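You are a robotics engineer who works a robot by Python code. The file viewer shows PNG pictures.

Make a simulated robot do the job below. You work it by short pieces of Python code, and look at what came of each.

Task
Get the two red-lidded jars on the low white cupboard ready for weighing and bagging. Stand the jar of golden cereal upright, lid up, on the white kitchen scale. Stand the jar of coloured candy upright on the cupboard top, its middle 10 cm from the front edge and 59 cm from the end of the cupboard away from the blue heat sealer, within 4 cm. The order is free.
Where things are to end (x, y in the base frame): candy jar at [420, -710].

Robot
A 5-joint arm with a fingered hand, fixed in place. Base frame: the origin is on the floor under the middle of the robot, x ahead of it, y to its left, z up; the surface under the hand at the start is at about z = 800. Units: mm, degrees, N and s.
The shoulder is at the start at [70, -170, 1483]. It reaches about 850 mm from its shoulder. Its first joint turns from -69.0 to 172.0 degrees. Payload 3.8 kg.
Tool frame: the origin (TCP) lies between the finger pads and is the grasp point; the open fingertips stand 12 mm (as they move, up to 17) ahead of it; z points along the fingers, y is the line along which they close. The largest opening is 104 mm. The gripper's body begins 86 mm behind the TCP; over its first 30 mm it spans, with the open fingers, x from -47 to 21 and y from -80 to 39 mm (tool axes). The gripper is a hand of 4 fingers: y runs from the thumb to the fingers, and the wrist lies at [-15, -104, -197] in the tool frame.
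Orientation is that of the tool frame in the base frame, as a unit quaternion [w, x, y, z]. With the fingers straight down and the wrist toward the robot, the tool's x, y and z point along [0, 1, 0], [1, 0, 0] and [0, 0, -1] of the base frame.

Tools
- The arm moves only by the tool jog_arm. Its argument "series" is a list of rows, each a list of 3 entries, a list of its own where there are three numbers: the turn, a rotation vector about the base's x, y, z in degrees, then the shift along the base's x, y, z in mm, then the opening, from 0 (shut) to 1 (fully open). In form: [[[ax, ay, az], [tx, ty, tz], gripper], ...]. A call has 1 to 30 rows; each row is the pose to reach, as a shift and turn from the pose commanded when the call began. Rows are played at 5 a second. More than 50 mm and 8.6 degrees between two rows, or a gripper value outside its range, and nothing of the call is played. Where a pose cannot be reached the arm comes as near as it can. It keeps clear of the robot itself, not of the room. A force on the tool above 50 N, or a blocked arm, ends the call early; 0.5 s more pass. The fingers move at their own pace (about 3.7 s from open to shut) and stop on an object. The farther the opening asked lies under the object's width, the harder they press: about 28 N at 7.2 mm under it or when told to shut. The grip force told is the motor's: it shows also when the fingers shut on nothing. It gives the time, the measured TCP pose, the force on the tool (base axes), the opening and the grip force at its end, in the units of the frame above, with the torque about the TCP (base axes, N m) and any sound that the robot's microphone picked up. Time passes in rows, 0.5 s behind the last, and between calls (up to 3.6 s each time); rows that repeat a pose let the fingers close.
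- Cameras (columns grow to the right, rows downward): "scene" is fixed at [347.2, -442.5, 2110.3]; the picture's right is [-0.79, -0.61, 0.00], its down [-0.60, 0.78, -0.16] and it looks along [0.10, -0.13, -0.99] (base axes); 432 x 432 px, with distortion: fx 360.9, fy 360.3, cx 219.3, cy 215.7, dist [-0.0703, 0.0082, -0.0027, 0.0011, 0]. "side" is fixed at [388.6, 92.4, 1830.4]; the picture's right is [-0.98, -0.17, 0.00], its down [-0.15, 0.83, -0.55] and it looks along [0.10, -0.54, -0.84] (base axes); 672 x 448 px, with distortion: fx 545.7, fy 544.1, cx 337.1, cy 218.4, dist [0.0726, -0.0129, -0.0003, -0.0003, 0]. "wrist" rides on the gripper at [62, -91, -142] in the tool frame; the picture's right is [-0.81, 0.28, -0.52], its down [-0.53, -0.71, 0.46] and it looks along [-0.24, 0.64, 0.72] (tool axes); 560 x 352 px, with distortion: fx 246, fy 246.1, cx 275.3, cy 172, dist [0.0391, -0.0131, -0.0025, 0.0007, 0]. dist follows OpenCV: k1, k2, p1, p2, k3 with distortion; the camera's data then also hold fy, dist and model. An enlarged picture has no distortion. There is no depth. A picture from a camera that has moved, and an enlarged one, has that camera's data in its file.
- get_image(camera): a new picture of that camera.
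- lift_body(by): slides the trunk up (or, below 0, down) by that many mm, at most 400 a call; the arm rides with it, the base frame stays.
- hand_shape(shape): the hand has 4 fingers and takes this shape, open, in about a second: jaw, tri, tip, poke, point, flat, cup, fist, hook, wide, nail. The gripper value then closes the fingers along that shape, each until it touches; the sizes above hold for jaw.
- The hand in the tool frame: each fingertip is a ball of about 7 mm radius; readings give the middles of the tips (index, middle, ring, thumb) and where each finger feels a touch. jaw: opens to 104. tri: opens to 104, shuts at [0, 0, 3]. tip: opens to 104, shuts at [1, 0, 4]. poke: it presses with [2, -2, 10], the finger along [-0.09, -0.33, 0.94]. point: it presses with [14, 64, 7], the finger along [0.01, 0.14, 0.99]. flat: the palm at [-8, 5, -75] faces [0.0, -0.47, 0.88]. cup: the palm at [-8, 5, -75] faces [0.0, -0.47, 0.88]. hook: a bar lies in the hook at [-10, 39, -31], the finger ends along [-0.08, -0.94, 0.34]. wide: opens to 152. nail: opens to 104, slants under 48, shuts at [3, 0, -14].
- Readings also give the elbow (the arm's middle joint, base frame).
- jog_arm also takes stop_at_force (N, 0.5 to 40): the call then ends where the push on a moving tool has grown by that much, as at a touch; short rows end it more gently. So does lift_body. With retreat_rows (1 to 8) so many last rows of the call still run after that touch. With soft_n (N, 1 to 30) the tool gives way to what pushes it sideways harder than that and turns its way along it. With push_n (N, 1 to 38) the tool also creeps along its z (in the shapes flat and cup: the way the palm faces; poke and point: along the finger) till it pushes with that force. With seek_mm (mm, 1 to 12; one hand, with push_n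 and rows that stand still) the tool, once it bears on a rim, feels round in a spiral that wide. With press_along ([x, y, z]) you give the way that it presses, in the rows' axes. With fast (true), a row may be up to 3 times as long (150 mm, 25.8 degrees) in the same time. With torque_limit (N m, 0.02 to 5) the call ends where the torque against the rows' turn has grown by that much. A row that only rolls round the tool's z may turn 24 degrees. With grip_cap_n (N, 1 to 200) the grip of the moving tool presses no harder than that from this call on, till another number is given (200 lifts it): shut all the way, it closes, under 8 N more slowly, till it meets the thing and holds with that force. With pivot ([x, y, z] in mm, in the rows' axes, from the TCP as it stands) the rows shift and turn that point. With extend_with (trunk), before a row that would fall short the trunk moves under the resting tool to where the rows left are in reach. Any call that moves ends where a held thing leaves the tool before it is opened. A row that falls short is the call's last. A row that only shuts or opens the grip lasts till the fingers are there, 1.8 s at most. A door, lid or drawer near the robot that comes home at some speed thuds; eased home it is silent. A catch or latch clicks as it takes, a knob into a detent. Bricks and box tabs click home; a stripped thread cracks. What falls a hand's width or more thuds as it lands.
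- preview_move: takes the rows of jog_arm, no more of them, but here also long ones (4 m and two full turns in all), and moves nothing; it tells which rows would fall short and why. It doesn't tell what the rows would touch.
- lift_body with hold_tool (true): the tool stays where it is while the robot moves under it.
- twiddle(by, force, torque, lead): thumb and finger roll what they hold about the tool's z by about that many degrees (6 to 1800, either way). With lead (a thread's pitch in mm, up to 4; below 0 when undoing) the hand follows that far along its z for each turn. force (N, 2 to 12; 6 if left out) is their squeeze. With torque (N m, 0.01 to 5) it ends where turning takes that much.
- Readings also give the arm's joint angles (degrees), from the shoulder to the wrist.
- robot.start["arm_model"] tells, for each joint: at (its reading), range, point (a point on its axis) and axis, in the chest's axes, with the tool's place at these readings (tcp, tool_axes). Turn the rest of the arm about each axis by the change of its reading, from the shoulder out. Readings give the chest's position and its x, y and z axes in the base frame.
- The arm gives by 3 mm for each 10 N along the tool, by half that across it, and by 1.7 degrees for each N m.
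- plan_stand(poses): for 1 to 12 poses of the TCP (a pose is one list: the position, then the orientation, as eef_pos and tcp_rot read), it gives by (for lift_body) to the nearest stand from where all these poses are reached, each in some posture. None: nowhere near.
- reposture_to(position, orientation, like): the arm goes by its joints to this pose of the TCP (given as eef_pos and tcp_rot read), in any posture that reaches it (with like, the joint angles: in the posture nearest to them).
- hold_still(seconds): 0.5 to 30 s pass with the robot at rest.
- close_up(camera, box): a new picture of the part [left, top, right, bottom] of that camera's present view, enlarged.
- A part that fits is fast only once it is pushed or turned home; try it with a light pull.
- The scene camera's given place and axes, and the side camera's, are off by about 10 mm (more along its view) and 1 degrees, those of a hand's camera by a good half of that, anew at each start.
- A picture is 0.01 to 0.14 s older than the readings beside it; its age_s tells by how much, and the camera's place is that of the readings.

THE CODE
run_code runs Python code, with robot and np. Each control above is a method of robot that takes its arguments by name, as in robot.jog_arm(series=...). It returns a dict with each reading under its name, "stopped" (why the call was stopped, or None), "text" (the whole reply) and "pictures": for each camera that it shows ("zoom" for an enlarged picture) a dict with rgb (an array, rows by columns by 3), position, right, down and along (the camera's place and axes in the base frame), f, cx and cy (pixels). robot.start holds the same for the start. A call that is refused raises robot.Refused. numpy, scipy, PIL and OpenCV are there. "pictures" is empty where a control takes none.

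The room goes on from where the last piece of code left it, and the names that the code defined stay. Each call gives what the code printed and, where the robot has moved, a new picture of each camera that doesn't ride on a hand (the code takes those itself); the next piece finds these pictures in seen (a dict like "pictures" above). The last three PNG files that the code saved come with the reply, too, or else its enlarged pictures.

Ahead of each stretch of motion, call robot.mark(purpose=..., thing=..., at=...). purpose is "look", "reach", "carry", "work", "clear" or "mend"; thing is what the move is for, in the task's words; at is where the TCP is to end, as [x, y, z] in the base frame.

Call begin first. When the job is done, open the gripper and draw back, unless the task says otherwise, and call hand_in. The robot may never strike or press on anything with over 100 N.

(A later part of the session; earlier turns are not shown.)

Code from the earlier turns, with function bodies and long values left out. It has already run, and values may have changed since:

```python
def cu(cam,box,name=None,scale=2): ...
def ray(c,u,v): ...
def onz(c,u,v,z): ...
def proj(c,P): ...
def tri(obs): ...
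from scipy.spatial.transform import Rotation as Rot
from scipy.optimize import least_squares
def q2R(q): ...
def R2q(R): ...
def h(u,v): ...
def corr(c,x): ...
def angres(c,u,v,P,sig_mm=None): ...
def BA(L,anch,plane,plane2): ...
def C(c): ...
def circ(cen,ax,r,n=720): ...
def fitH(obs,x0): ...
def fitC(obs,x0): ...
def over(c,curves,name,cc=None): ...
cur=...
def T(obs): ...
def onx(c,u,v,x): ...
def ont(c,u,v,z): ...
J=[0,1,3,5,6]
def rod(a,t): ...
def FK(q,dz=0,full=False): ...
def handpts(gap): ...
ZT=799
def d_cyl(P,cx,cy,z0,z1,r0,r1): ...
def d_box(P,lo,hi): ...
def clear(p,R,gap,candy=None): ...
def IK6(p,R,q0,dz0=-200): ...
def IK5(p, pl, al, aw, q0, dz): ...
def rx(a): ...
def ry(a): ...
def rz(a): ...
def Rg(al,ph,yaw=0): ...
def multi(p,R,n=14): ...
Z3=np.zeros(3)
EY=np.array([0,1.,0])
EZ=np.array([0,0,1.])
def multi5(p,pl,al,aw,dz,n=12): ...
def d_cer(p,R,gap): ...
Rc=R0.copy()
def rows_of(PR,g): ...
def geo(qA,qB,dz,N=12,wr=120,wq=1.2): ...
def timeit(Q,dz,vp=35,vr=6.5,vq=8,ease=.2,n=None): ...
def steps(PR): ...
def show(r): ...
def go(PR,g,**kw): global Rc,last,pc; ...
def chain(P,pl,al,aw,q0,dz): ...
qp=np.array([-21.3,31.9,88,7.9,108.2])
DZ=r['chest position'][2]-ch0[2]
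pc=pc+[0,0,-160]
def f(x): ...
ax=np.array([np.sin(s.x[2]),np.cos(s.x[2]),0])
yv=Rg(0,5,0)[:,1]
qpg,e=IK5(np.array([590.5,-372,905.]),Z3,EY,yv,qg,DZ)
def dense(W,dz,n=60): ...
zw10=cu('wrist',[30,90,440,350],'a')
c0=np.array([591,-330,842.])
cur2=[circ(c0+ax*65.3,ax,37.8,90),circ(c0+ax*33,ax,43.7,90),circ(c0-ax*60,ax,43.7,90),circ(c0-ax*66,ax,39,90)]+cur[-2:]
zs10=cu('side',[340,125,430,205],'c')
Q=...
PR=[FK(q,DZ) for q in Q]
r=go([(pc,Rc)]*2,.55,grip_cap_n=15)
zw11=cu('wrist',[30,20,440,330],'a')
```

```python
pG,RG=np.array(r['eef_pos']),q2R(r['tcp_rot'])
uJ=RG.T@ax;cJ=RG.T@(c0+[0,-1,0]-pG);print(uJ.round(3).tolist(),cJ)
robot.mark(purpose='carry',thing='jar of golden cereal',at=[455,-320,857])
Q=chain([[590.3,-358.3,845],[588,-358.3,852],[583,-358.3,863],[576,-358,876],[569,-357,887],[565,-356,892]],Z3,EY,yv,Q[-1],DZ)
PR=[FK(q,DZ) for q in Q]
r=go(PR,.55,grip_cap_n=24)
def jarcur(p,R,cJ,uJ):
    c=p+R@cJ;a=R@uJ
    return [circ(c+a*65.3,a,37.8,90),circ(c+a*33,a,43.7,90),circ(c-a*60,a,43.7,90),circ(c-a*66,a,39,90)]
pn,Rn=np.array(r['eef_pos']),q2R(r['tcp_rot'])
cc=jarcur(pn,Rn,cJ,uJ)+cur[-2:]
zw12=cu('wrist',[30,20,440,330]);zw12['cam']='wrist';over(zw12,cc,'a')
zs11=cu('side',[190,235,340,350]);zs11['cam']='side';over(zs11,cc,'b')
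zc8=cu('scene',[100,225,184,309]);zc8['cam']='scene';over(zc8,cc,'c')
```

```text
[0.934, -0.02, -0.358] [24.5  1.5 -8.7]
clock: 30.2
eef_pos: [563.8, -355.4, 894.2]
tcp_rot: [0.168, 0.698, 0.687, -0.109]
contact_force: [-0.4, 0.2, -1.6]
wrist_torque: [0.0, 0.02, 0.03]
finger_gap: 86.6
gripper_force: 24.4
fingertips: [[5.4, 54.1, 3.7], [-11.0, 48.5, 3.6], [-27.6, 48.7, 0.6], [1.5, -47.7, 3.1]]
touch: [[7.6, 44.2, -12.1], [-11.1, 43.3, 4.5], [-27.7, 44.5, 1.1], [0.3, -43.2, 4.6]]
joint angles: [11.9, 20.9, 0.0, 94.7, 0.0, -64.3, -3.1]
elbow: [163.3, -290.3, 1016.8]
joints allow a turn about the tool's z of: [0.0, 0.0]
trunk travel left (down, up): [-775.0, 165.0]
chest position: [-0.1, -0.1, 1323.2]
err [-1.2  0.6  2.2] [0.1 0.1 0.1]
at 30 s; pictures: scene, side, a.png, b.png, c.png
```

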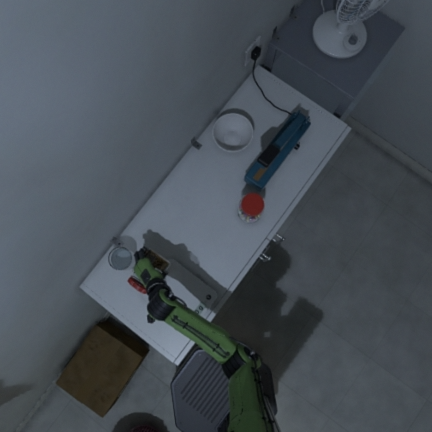

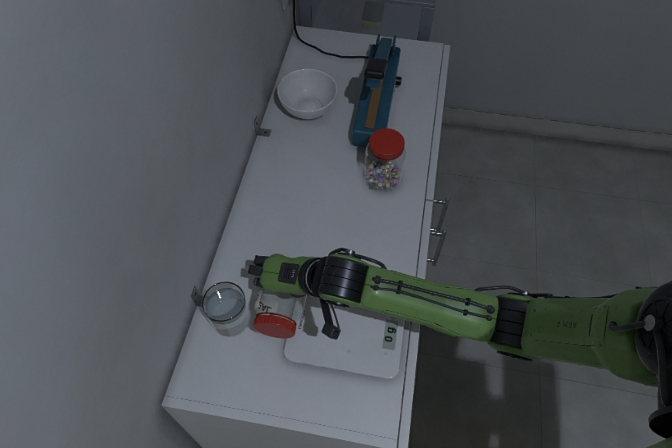

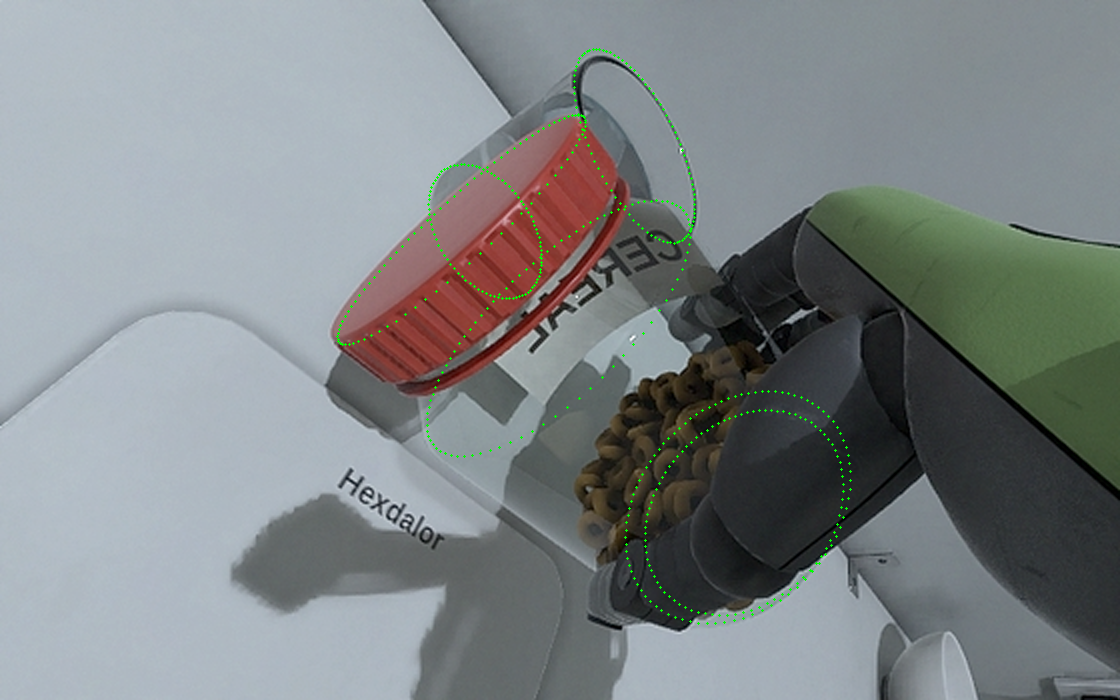

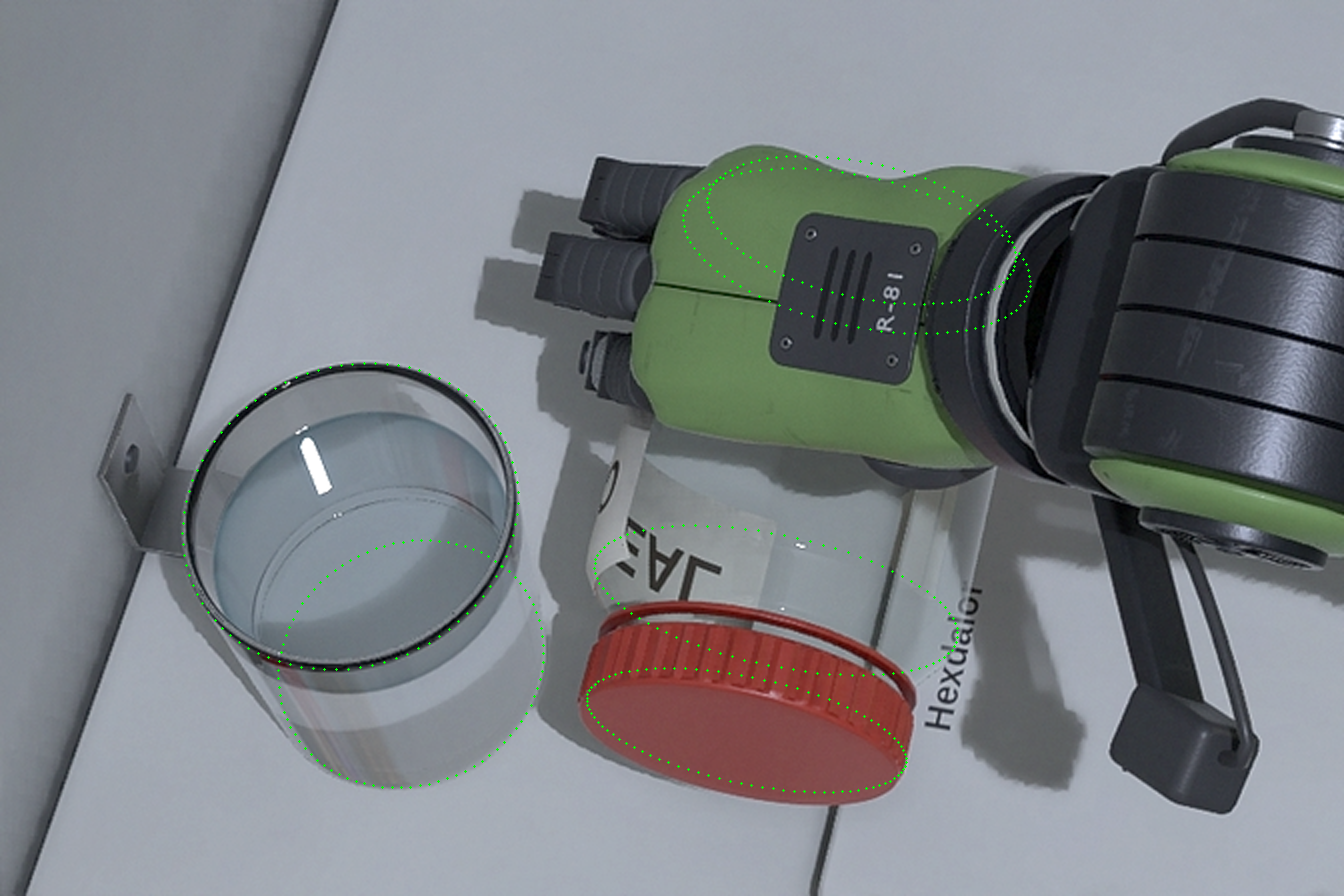

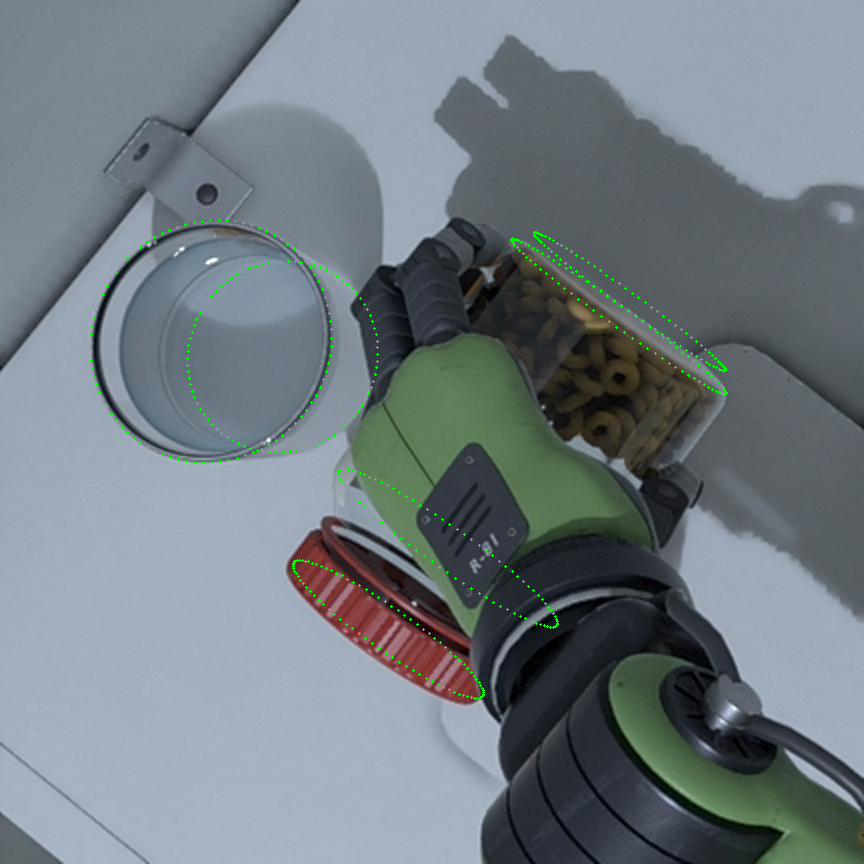

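```python
cJ=cJ+uJ*2
bJ=cJ-uJ*65.5;print(bJ)
qn=Q[-1]
Wp=chain([[450,-320,818+z] for z in (30,19,9)],bJ,uJ,EZ,qp,DZ);print(Wp)
M=geo(qn,Wp[0],DZ,N=8)
# raise the middle a little
M2=[M[0]]
for i,q in enumerate(M[1:-1]):
    a,R=FK(q,DZ);t=(i+1)/8
    zt=892+(884-892)*t+16*np.sin(np.pi*t**.8)
    def f(x):
        a2,R2=FK(x,DZ);return np.r_[(a2-[a[0],a[1],zt])*5,Rot.from_matrix(R2@R.T).as_rotvec()*100]
    M2.append(least_squares(f,q).x)
W=np.vstack([M2,Wp[2:]])
W=np.vstack([M2,chain([[452,-321,818+27]],bJ,uJ,rz(-48)@rx(-2)@EZ,qp,DZ),Wp[2:]])
Qt=timeit(dense(W,DZ),DZ,vp=25,vr=6)
PR=[FK(q,DZ) for q in Qt];print(steps(PR))
for q,(a,R) in zip(Qt,PR):
    Pj=np.vstack(jarcur(a,R,cJ,uJ))
    print(q,a,'tilt',round(np.degrees(np.arccos(min(1,(R@uJ)[2])))),'low',round(Pj[:,2].min()),'gl',round(d_cyl(Pj,671,-301.5,ZT,891,34,40).min()),clear(a,R,88,(420,-710)))
print(robot.preview_move(series=rows_of(PR,.55))['text'])
```

```text
[-34.8   2.7  14. ]
[[-25.   37.6  95.2   4.3 113.4]
 [-24.2  35.7  93.3   5.  111.9]
 [-23.4  34.   91.4   5.9 110.5]]
(23, np.float64(10.3), np.float64(5.8))
[ 11.5  21.1  94.7 -63.4  -2.3] [ 564.3 -355.8  892.4] tilt 91 low 847 gl 22 {'glass': 28.5, 'scale': 59.1, 'table': 78.6, 'wall': 120.2, 'sealer': 432.7, 'candy': 313.7}
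[ 10.6  21.5  95.6 -62.8  -0.1] [ 562.4 -355.2  893.6] tilt 90 low 849 gl 23 {'glass': 30.3, 'scale': 59.2, 'table': 78.7, 'wall': 122.8, 'sealer': 431.3, 'candy': 314.9}
[  9.2  22.1  97.2 -61.8   3.6] [ 559.1 -353.8  895.7] tilt 89 low 851 gl 25 {'glass': 33.4, 'scale': 59.4, 'table': 78.9, 'wall': 127.1, 'sealer': 429.4, 'candy': 317.1}
[  7.1  23.   99.3 -60.2   8.8] [ 554.4 -351.8  898.5] tilt 86 low 852 gl 28 {'glass': 38.3, 'scale': 59.8, 'table': 79.3, 'wall': 133.5, 'sealer': 427.1, 'candy': 320.4}
[  4.5  24.2 101.6 -57.9  15.5] [ 548.4 -349.2  901.2] tilt 82 low 853 gl 33 {'glass': 45.1, 'scale': 59.8, 'table': 79.3, 'wall': 141.8, 'sealer': 424.3, 'candy': 316.1}
[  1.7  25.6 103.6 -55.2  22.6] [ 542.1 -346.9  902.9] tilt 78 low 854 gl 40 {'glass': 52.5, 'scale': 59.1, 'table': 78.6, 'wall': 150.7, 'sealer': 420.5, 'candy': 308.9}
[ -1.1  27.1 105.1 -52.   29.9] [ 535.6 -344.6  904. ] tilt 73 low 853 gl 47 {'glass': 59.9, 'scale': 58.2, 'table': 77.7, 'wall': 159.5, 'sealer': 416.0, 'candy': 301.5}
[ -3.9  28.6 106.3 -48.7  37.2] [ 529.1 -342.4  904.7] tilt 68 low 852 gl 54 {'glass': 67.1, 'scale': 57.5, 'table': 77.0, 'wall': 167.1, 'sealer': 411.2, 'candy': 294.2}
[ -6.6  30.2 107.1 -45.   44.7] [ 522.5 -340.1  904.8] tilt 63 low 852 gl 62 {'glass': 74.2, 'scale': 56.8, 'table': 76.3, 'wall': 174.8, 'sealer': 406.8, 'candy': 287.1}
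[ -9.2  31.8 107.5 -41.1  52. ] [ 515.9 -337.9  904.5] tilt 58 low 851 gl 71 {'glass': 81.0, 'scale': 56.3, 'table': 75.8, 'wall': 182.6, 'sealer': 402.8, 'candy': 280.3}
[-11.7  33.3 107.6 -37.1  59.3] [ 509.3 -335.8  903.7] tilt 52 low 850 gl 79 {'glass': 87.6, 'scale': 55.8, 'table': 75.3, 'wall': 190.3, 'sealer': 399.3, 'candy': 273.8}
[-14.   34.8 107.2 -32.8  66.5] [ 502.6 -333.8  902.4] tilt 47 low 848 gl 88 {'glass': 93.8, 'scale': 55.5, 'table': 75.0, 'wall': 197.9, 'sealer': 396.3, 'candy': 268.0}
[-16.1  36.1 106.6 -28.5  73.3] [ 496.  -331.7  900.9] tilt 41 low 847 gl 96 {'glass': 99.9, 'scale': 55.4, 'table': 74.9, 'wall': 205.3, 'sealer': 393.6, 'candy': 263.0}
[-18.1  37.1 105.7 -24.1  79.9] [ 489.3 -329.7  899.1] tilt 35 low 846 gl 104 {'glass': 105.9, 'scale': 55.6, 'table': 75.1, 'wall': 212.7, 'sealer': 391.1, 'candy': 258.8}
[-19.7  37.9 104.5 -19.6  86.2] [ 482.7 -327.8  897. ] tilt 30 low 845 gl 112 {'glass': 111.7, 'scale': 55.7, 'table': 75.2, 'wall': 219.9, 'sealer': 388.9, 'candy': 255.5}
[-21.2  38.4 102.9 -14.7  92. ] [ 476.  -326.1  894.4] tilt 24 low 844 gl 118 {'glass': 117.6, 'scale': 55.7, 'table': 75.2, 'wall': 226.9, 'sealer': 387.0, 'candy': 253.1}
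[-22.4  38.6 101.   -9.7  97.5] [ 469.3 -324.4  891.7] tilt 18 low 844 gl 123 {'glass': 123.7, 'scale': 52.6, 'table': 72.1, 'wall': 234.0, 'sealer': 385.8, 'candy': 251.8}
[-23.4  38.5  99.5  -5.7 102.9] [ 462.7 -322.5  889.8] tilt 12 low 844 gl 128 {'glass': 129.8, 'scale': 46.2, 'table': 65.7, 'wall': 241.0, 'sealer': 385.9, 'candy': 252.0}
[-24.3  38.3  98.4  -2.8 108. ] [ 456.9 -320.5  888.1] tilt 7 low 846 gl 133 {'glass': 135.5, 'scale': 40.2, 'table': 59.7, 'wall': 247.3, 'sealer': 387.2, 'candy': 253.5}
[-24.7  37.6  97.1  -0.2 111.5] [ 452.3 -319.3  884.7] tilt 3 low 845 gl 138 {'glass': 140.4, 'scale': 33.5, 'table': 53.0, 'wall': 252.3, 'sealer': 388.5, 'candy': 255.1}
[-24.2  35.8  94.2   3.2 112.2] [ 449.3 -319.2  874.8] tilt 1 low 836 gl 141 {'glass': 144.6, 'scale': 22.2, 'table': 41.7, 'wall': 255.8, 'sealer': 389.1, 'candy': 256.0}
[-23.6  34.5  92.    5.2 111. ] [ 448.4 -319.1  867.1] tilt 0 low 829 gl 142 {'glass': 146.1, 'scale': 14.7, 'table': 34.2, 'wall': 256.8, 'sealer': 389.4, 'candy': 256.3}
[-23.4  34.   91.4   5.9 110.5] [ 448.2 -319.   864.5] tilt 0 low 826 gl 142 {'glass': 146.5, 'scale': 12.3, 'table': 31.8, 'wall': 257.1, 'sealer': 389.5, 'candy': 256.5}
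every row is in reach
fingertips at the last pose, as now bent (base frame): [[489.0, -354.0, 868.0], [480.0, -354.0, 852.0], [473.0, -361.0, 838.0], [417.0, -281.0, 866.0]]
at 30 s; pictures: scene, side
```

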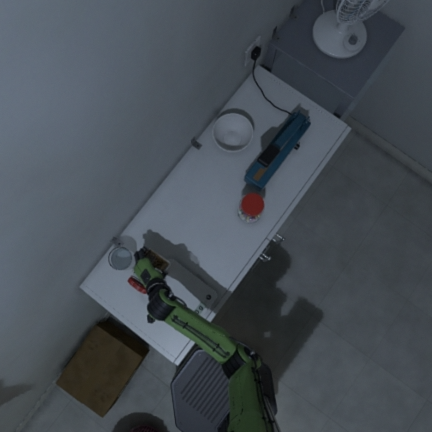

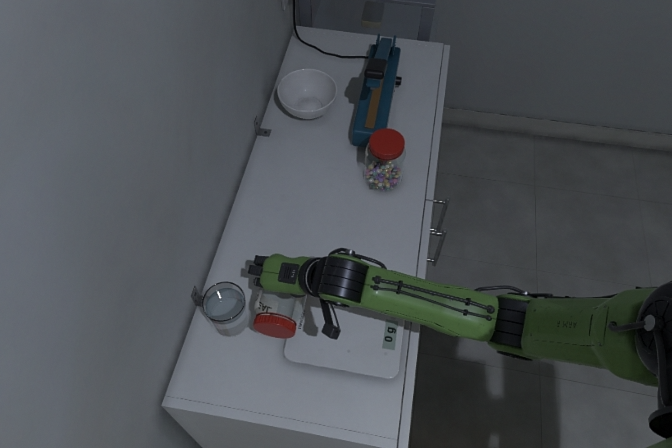

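```python
r=go(PR,.55)
pn,Rn=np.array(r['eef_pos']),q2R(r['tcp_rot'])
cc=jarcur(pn,Rn,cJ,uJ)
zw13=cu('wrist',[30,20,440,330]);zw13['cam']='wrist';over(zw13,cc,'a')
zs12=cu('side',[275,255,425,385]);zs12['cam']='side';over(zs12,cc,'b')
zc9=cu('scene',[135,250,225,340]);zc9['cam']='scene';over(zc9,cc,'c')
```

```text
clock: 35.0
eef_pos: [448.3, -318.4, 865.7]
tcp_rot: [-0.216, 0.77, 0.295, 0.523]
contact_force: [-0.6, -0.1, -0.6]
wrist_torque: [0.03, 0.02, -0.04]
finger_gap: 85.4
gripper_force: 24.2
fingertips: [[6.2, 52.3, 4.4], [-11.0, 48.5, 3.6], [-27.6, 48.7, 0.6], [1.5, -47.7, 3.1]]
touch: [[6.5, 43.5, -12.1], [-10.7, 42.9, 4.2], [-27.4, 43.6, 1.2], [1.5, -43.1, 4.4]]
joint angles: [-23.6, 34.2, 0.0, 92.0, 0.0, 5.1, 110.8]
elbow: [-14.3, -360.2, 1052.4]
joints allow a turn about the tool's z of: [0.0, 0.0]
trunk travel left (down, up): [-775.0, 165.0]
chest position: [-0.1, -0.1, 1323.2]
err [0.1 0.6 1.2] [0.1 0.2 0. ]
at 36 s; pictures: scene, side, a.png, b.png, c.png
```

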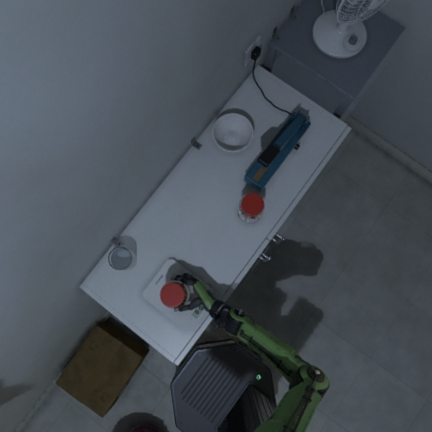

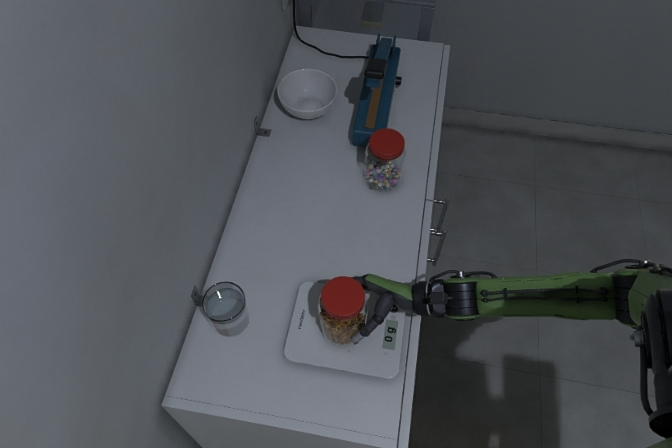

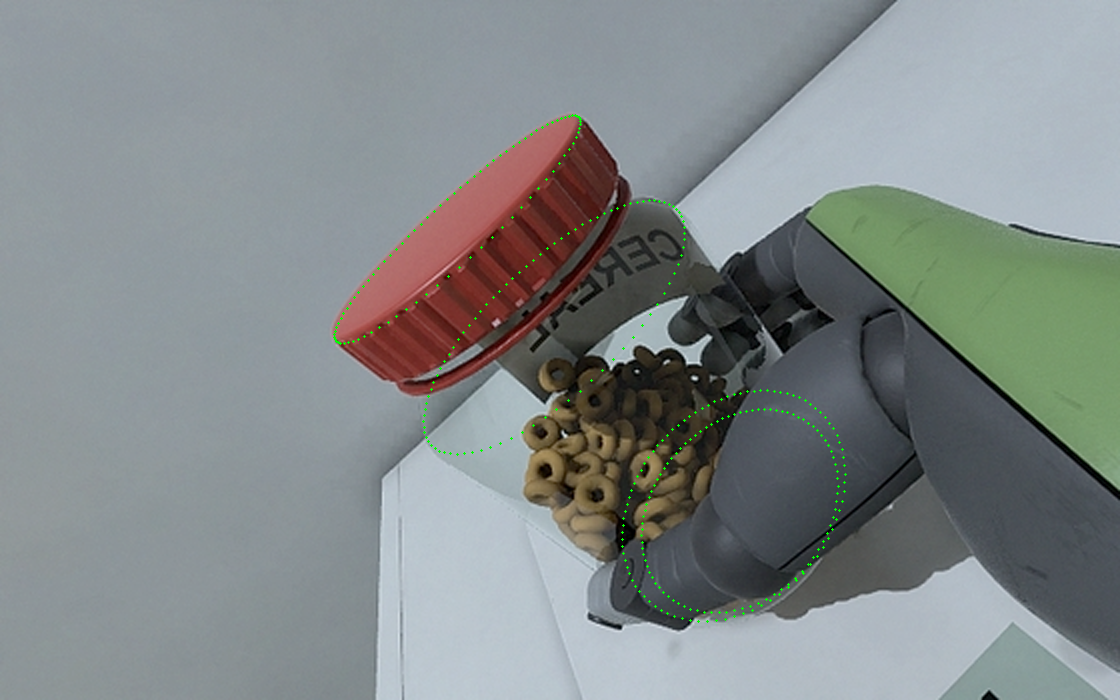

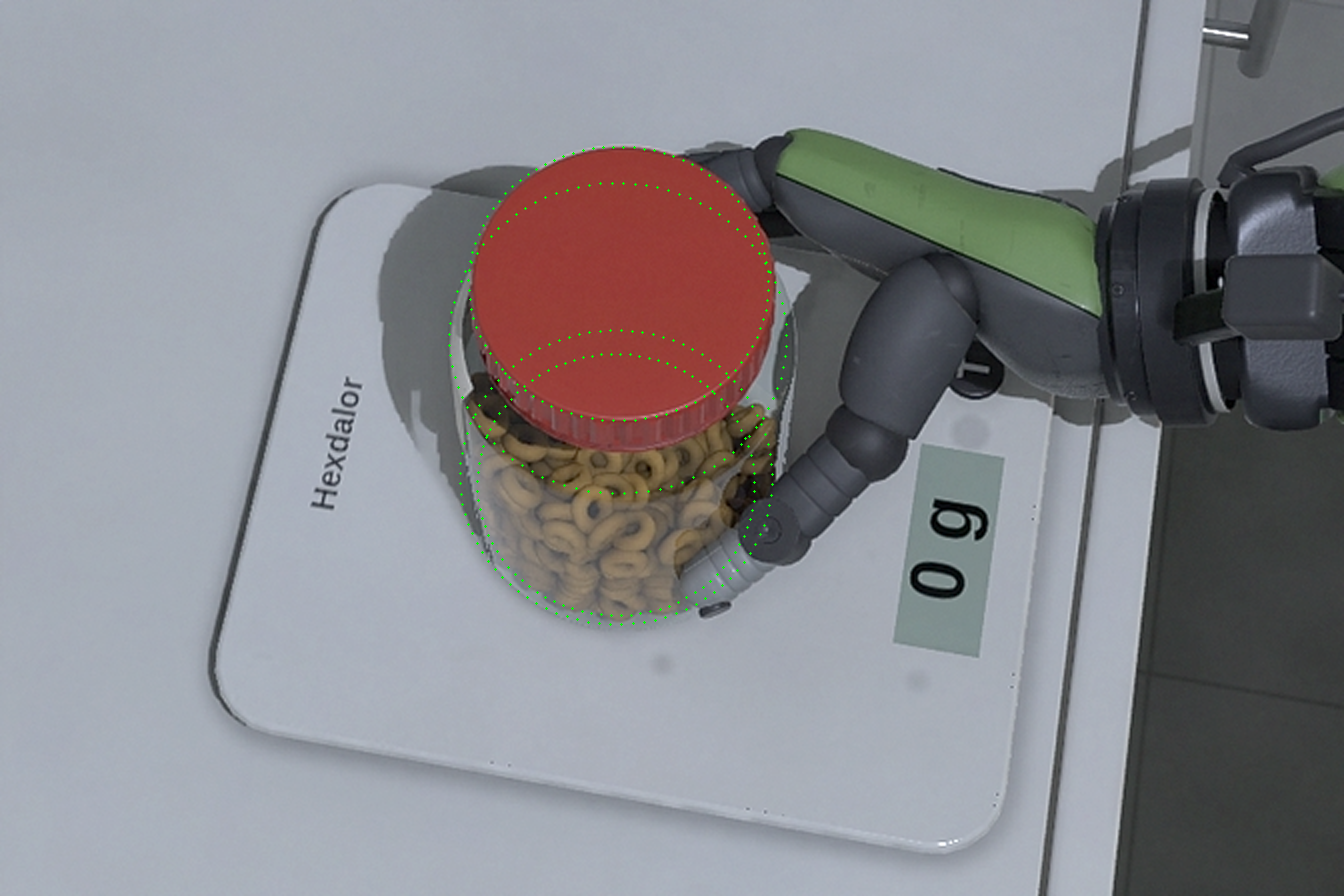

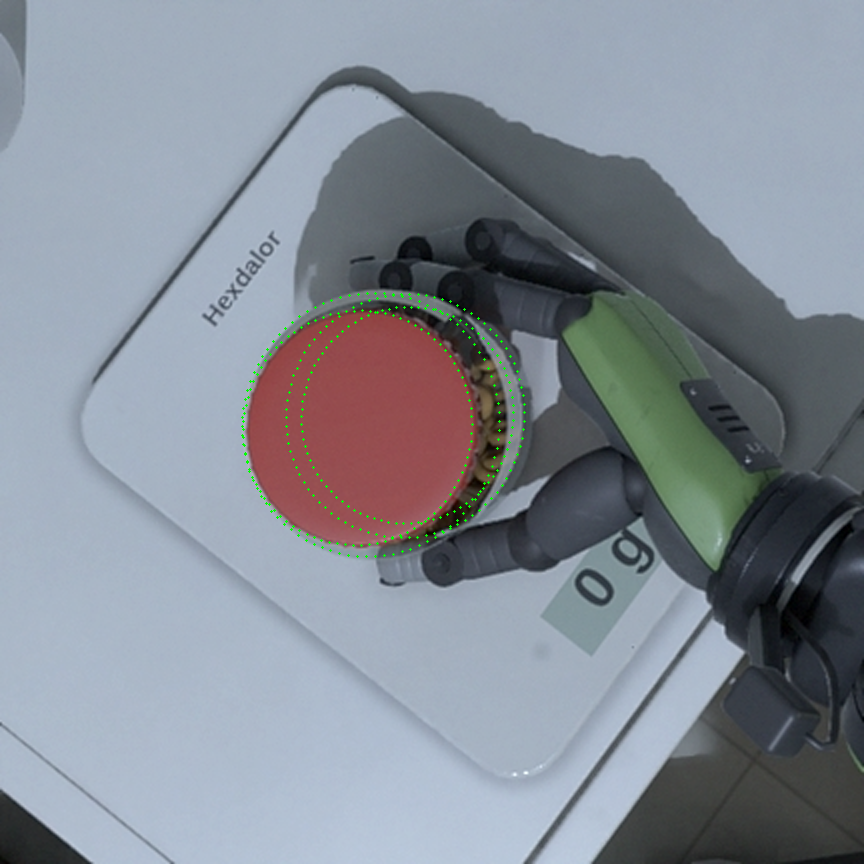

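```python
Q=chain([[450,-320,818+z] for z in (6,3,1,-.5,-2,-3.5)],bJ,uJ,EZ,Qt[-1],DZ)
r=go([FK(q,DZ) for q in Q],.55,stop_at_force=2.5)
zs12=cu('side',[275,255,425,385],'a')
```

```text
clock: 37.7
eef_pos: [449.4, -319.1, 854.8]
tcp_rot: [-0.211, 0.771, 0.29, 0.527]
contact_force: [-0.6, 0.2, 1.4]
wrist_torque: [-0.05, -0.06, -0.04]
finger_gap: 85.4
gripper_force: 23.9
fingertips: [[6.2, 52.3, 4.4], [-11.0, 48.5, 3.6], [-26.8, 49.1, 0.5], [1.5, -47.7, 3.1]]
touch: [[8.7, 44.6, -12.7], [-11.3, 42.6, 3.9], [-27.4, 43.6, 1.3], [0.4, -43.4, 4.7]]
joint angles: [-22.5, 32.4, 0.0, 89.6, 0.0, 6.5, 109.2]
elbow: [-13.4, -354.3, 1047.9]
joints allow a turn about the tool's z of: [0.0, 0.0]
trunk travel left (down, up): [-775.0, 165.0]
chest position: [-0.7, 0.1, 1323.2]
stopped in row 6: the force on the tool changed by as much as was asked; the commanded pose now lies on the row's line, as far along as the tool got
err [ 1.2 -0.1  2.8] [ 0.1 -0.1  0.1]
at 38 s; pictures: scene, side, a.png
```

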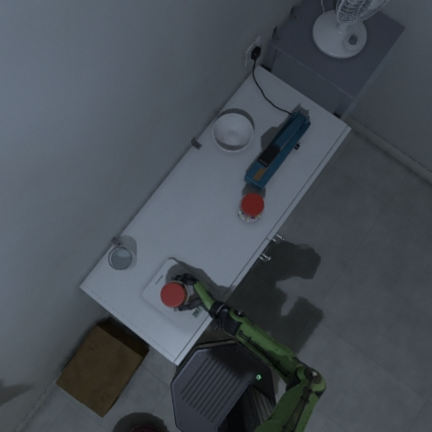

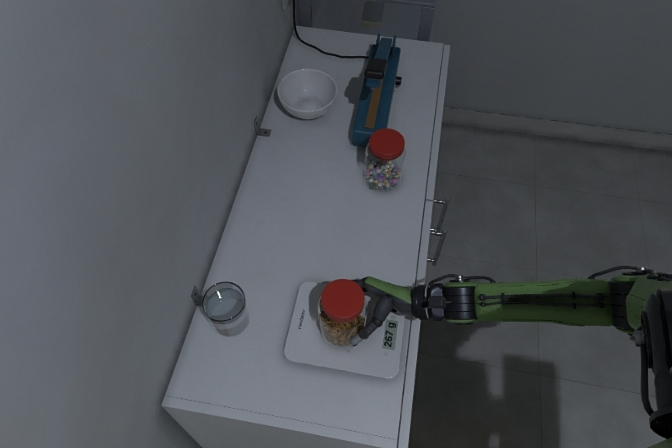

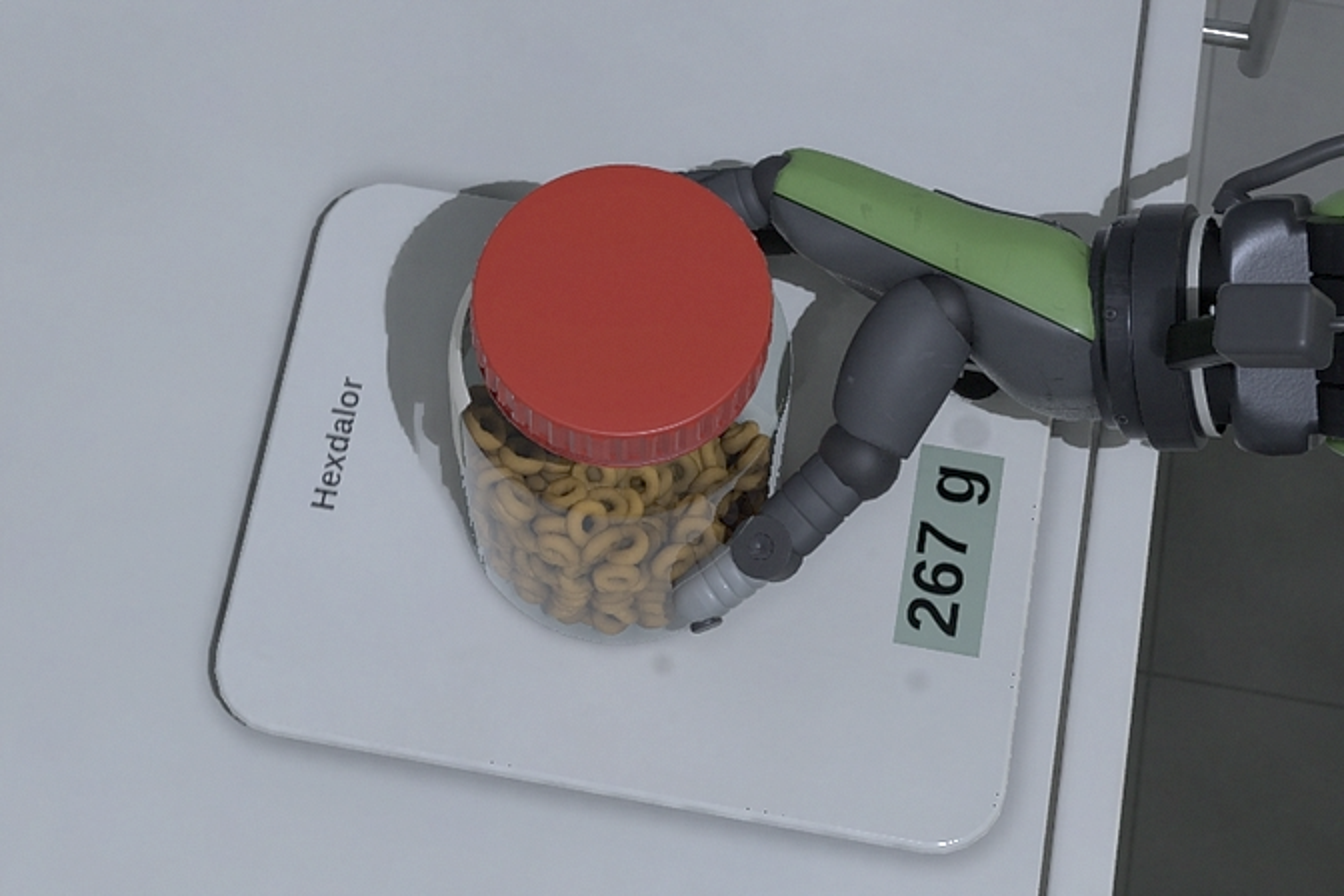

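```python
w=EZ-uJ*(uJ@EZ);w/=np.linalg.norm(w)
q=np.array(last['joint angles'])[J];W=[]
base=pc.copy()
for d,up in ((0,0),(15,5),(35,14),(60,28),(85,48),(105,75),(115,105)):
    q,e=IK5(base+[0,0,up],w*d,uJ,EZ,q,DZ);W.append(q);print(q,round(e,2))
Qr=timeit(dense(np.array(W),DZ),DZ,vp=24,vr=6,ease=.25)
PR=[FK(q,DZ) for q in Qr];print(steps(PR))
for q,(a,R) in zip(Qr,PR): print(a,FK(q,DZ,True)[2][2],clear(a,R,104,(450.5,-319.5)),clear(a,R,104,(420,-710))['candy'])
print(robot.preview_move(series=rows_of(PR,1))['text'])
```

```text
[-22.4  32.4  89.3   6.7 109.3] 0.0
[-24.3  35.6  89.3   9.2 111.7] 0.0
[-26.8  40.3  88.8  13.3 115.2] 0.0
[-29.3  46.7  86.9  19.6 119.7] 0.0
[-31.1  53.6  83.9  27.4 124.2] 0.0
[-32.   60.4  80.6  34.9 128.5] 0.0
[-32.2  66.3  78.6  40.7 132.2] 0.0
(10, np.float64(22.3), np.float64(3.5))
[ 446.3 -322.1  856.1] [ -13.2 -355.8 1050.6] {'glass': 146.6, 'scale': 3.7, 'table': 23.2, 'wall': 253.8, 'sealer': 386.8, 'candy': 0.5} 254.0
[ 437.3 -331.   860.6] [ -17.  -369.1 1061.4] {'glass': 156.3, 'scale': 8.2, 'table': 27.7, 'wall': 261.8, 'sealer': 376.5, 'candy': 5.6} 244.4
[ 424.9 -345.8  869.4] [ -19.8 -390.5 1080.3] {'glass': 170.0, 'scale': 17.0, 'table': 36.5, 'wall': 272.3, 'sealer': 359.4, 'candy': 14.5} 228.3
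[ 414.2 -362.2  880.1] [ -18.5 -411.8 1101. ] {'glass': 182.5, 'scale': 27.8, 'table': 47.2, 'wall': 280.9, 'sealer': 340.5, 'candy': 25.9} 210.4
[ 406.5 -378.9  892.6] [ -13.5 -430.9 1121.7] {'glass': 193.2, 'scale': 43.2, 'table': 59.8, 'wall': 286.7, 'sealer': 321.3, 'candy': 38.8} 192.1
[ 401.8 -394.9  907.5] [  -5.8 -447.4 1141.7] {'glass': 202.6, 'scale': 62.1, 'table': 74.6, 'wall': 289.5, 'sealer': 296.9, 'candy': 51.5} 174.2
[ 400.3 -408.9  924.8] [   3.8 -461.3 1160.9] {'glass': 210.3, 'scale': 82.5, 'table': 91.9, 'wall': 289.5, 'sealer': 273.6, 'candy': 62.3} 158.0
[ 402.  -418.8  943.4] [  13.9 -472.4 1178.2] {'glass': 215.4, 'scale': 102.4, 'table': 110.5, 'wall': 286.6, 'sealer': 254.4, 'candy': 71.0} 146.0
[ 404.  -423.6  955.7] [  20.5 -478.4 1188.8] {'glass': 217.7, 'scale': 114.8, 'table': 122.8, 'wall': 283.9, 'sealer': 244.1, 'candy': 77.3} 140.9
[ 404.7 -425.   959.8] [  22.7 -480.2 1192.3] {'glass': 218.4, 'scale': 118.9, 'table': 126.9, 'wall': 282.8, 'sealer': 241.0, 'candy': 79.6} 139.7
every row is in reach
fingertips at the last pose, as now bent (base frame): [[453.0, -439.0, 962.0], [447.0, -444.0, 947.0], [443.0, -453.0, 934.0], [360.0, -403.0, 961.0]]
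at 38 s; pictures: scene, side
```

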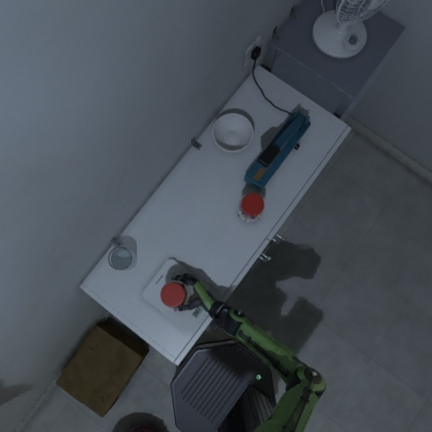

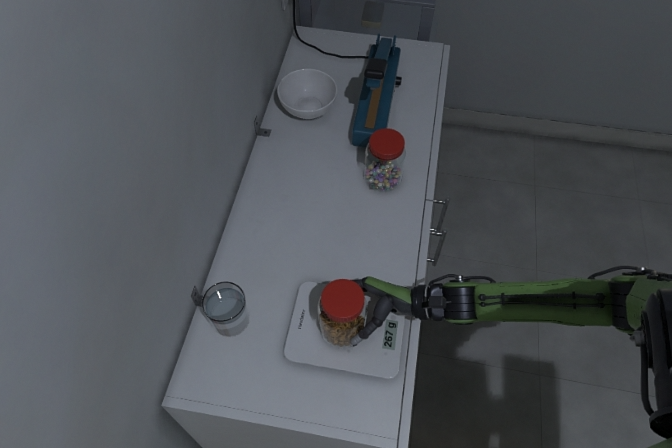

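```python
robot.mark(purpose='clear',thing='jar of golden cereal',at=[405,-425,960])
r=go([(pc,Rc)],1)
assert r['finger_gap']>95
r=go(PR,1)
cc=[circ([450,-320,949],EZ,37.5,90),circ([450,-320,820],EZ,43,90),circ([420,-710,930],EZ,37.5,90),circ([420,-710,801],EZ,43,90)]+cur[-2:]
z=cu('side',[185,250,425,400]);z['cam']='side';over(z,cc,'a')
z=cu('scene',[85,100,325,340]);z['cam']='scene';over(z,cc,'b')
z=cu('wrist',[30,20,440,330],'c')
```

```text
clock: 39.0
eef_pos: [448.9, -319.2, 854.4]
tcp_rot: [-0.212, 0.772, 0.289, 0.525]
contact_force: [-0.1, 0.5, 0.4]
mean force: [0.27, -0.35, 1.0]
wrist_torque: [0.01, -0.03, 0.01]
finger_gap: 97.3
gripper_force: 0.1
fingertips: [[6.0, 59.0, 2.0], [-11.3, 58.8, 3.9], [-27.5, 59.7, 0.1], [0.0, -60.1, 1.6]]
joint angles: [-22.7, 32.5, 0.0, 89.7, 0.0, 6.4, 109.3]
elbow: [-13.4, -354.3, 1047.9]
joints allow a turn about the tool's z of: [0.0, 0.0]
trunk travel left (down, up): [-775.0, 165.0]
chest position: [-0.3, -0.1, 1323.2]
err [-0.5 -0.1 -0.4] [ 0.1  0.3 -0. ]
clock: 41.7
eef_pos: [403.5, -424.6, 958.9]
tcp_rot: [-0.32, 0.693, 0.448, 0.465]
contact_force: [0.1, -0.3, 0.7]
wrist_torque: [0.02, 0.0, 0.01]
finger_gap: 95.5
gripper_force: 0.0
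fingertips: [[6.4, 59.2, 3.2], [-11.3, 58.8, 3.9], [-27.5, 59.7, 0.1], [0.0, -60.1, 1.6]]
joint angles: [-32.5, 66.6, 0.0, 79.0, 0.0, 40.4, 132.4]
elbow: [21.0, -480.8, 1191.9]
joints allow a turn about the tool's z of: [0.0, 0.0]
trunk travel left (down, up): [-775.0, 165.0]
chest position: [-0.3, -0.2, 1323.2]
err [-1.2  0.4 -0.9] [-0.1  0.5  0.2]
at 43 s; pictures: scene, side, a.png, b.png, c.png
```

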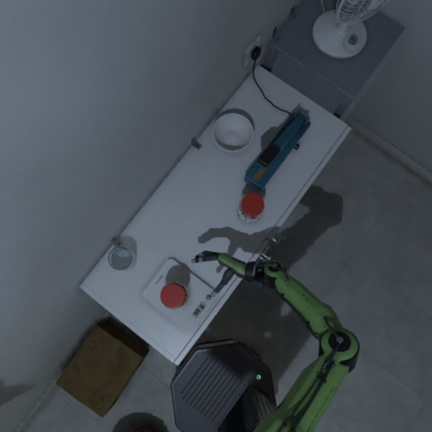

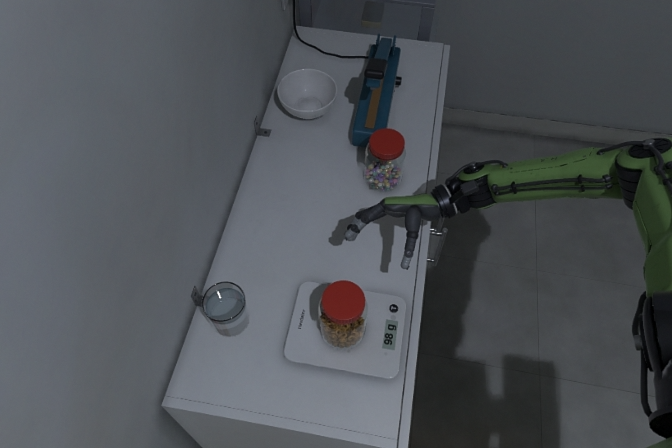

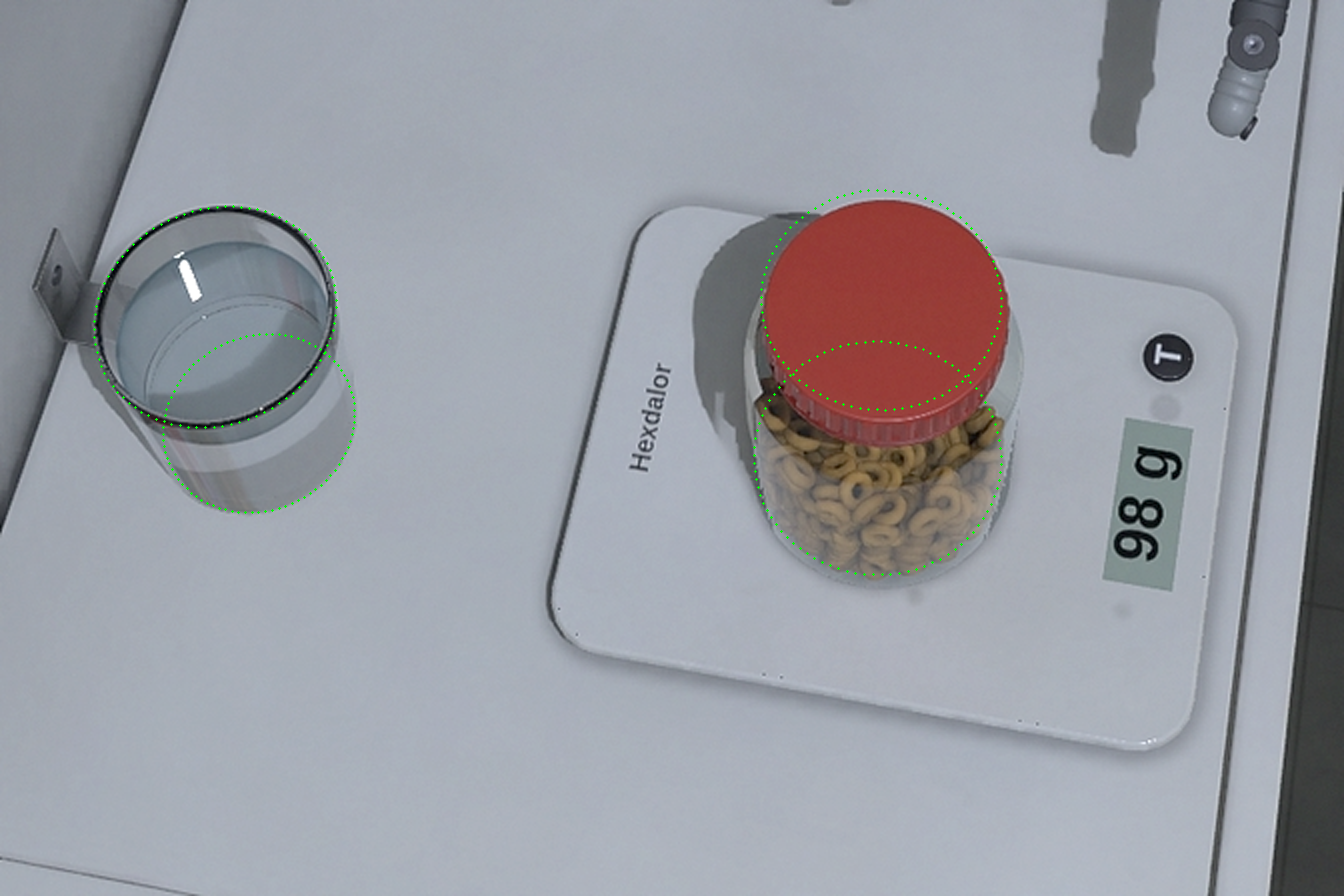

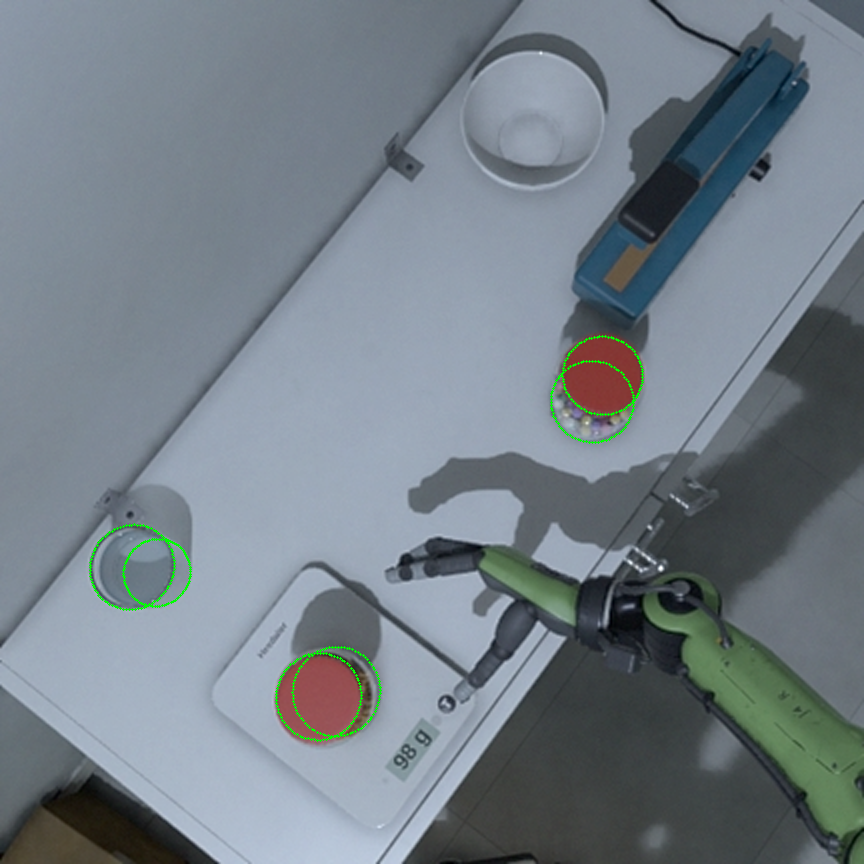

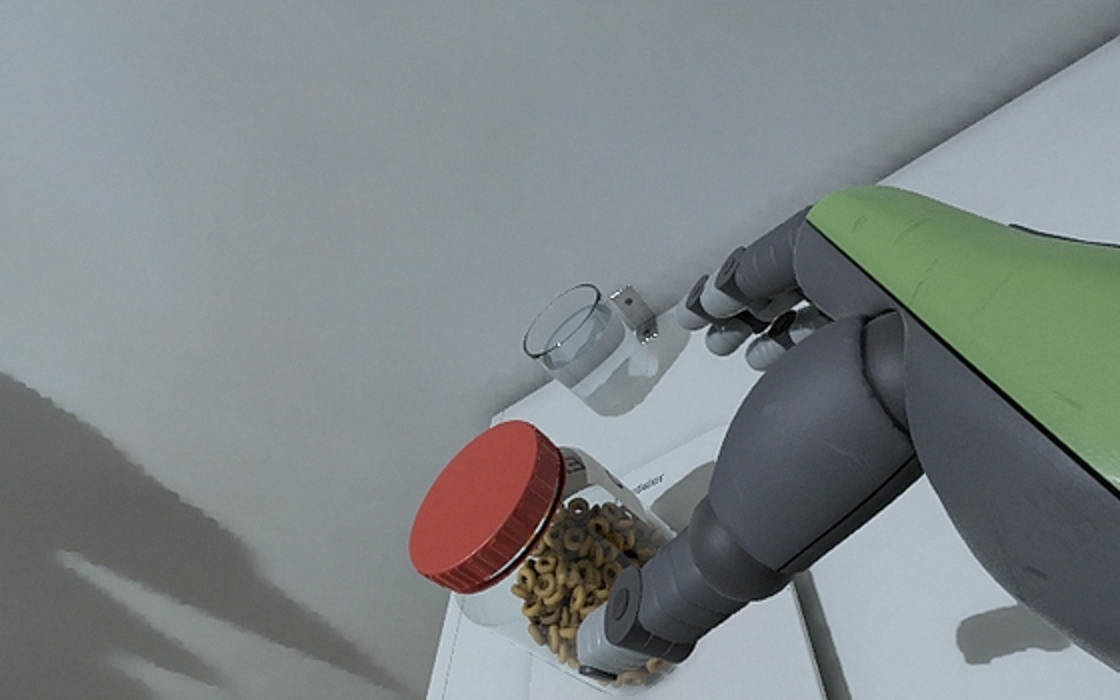

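Request:
hand_in()

```text
Handed in.
```

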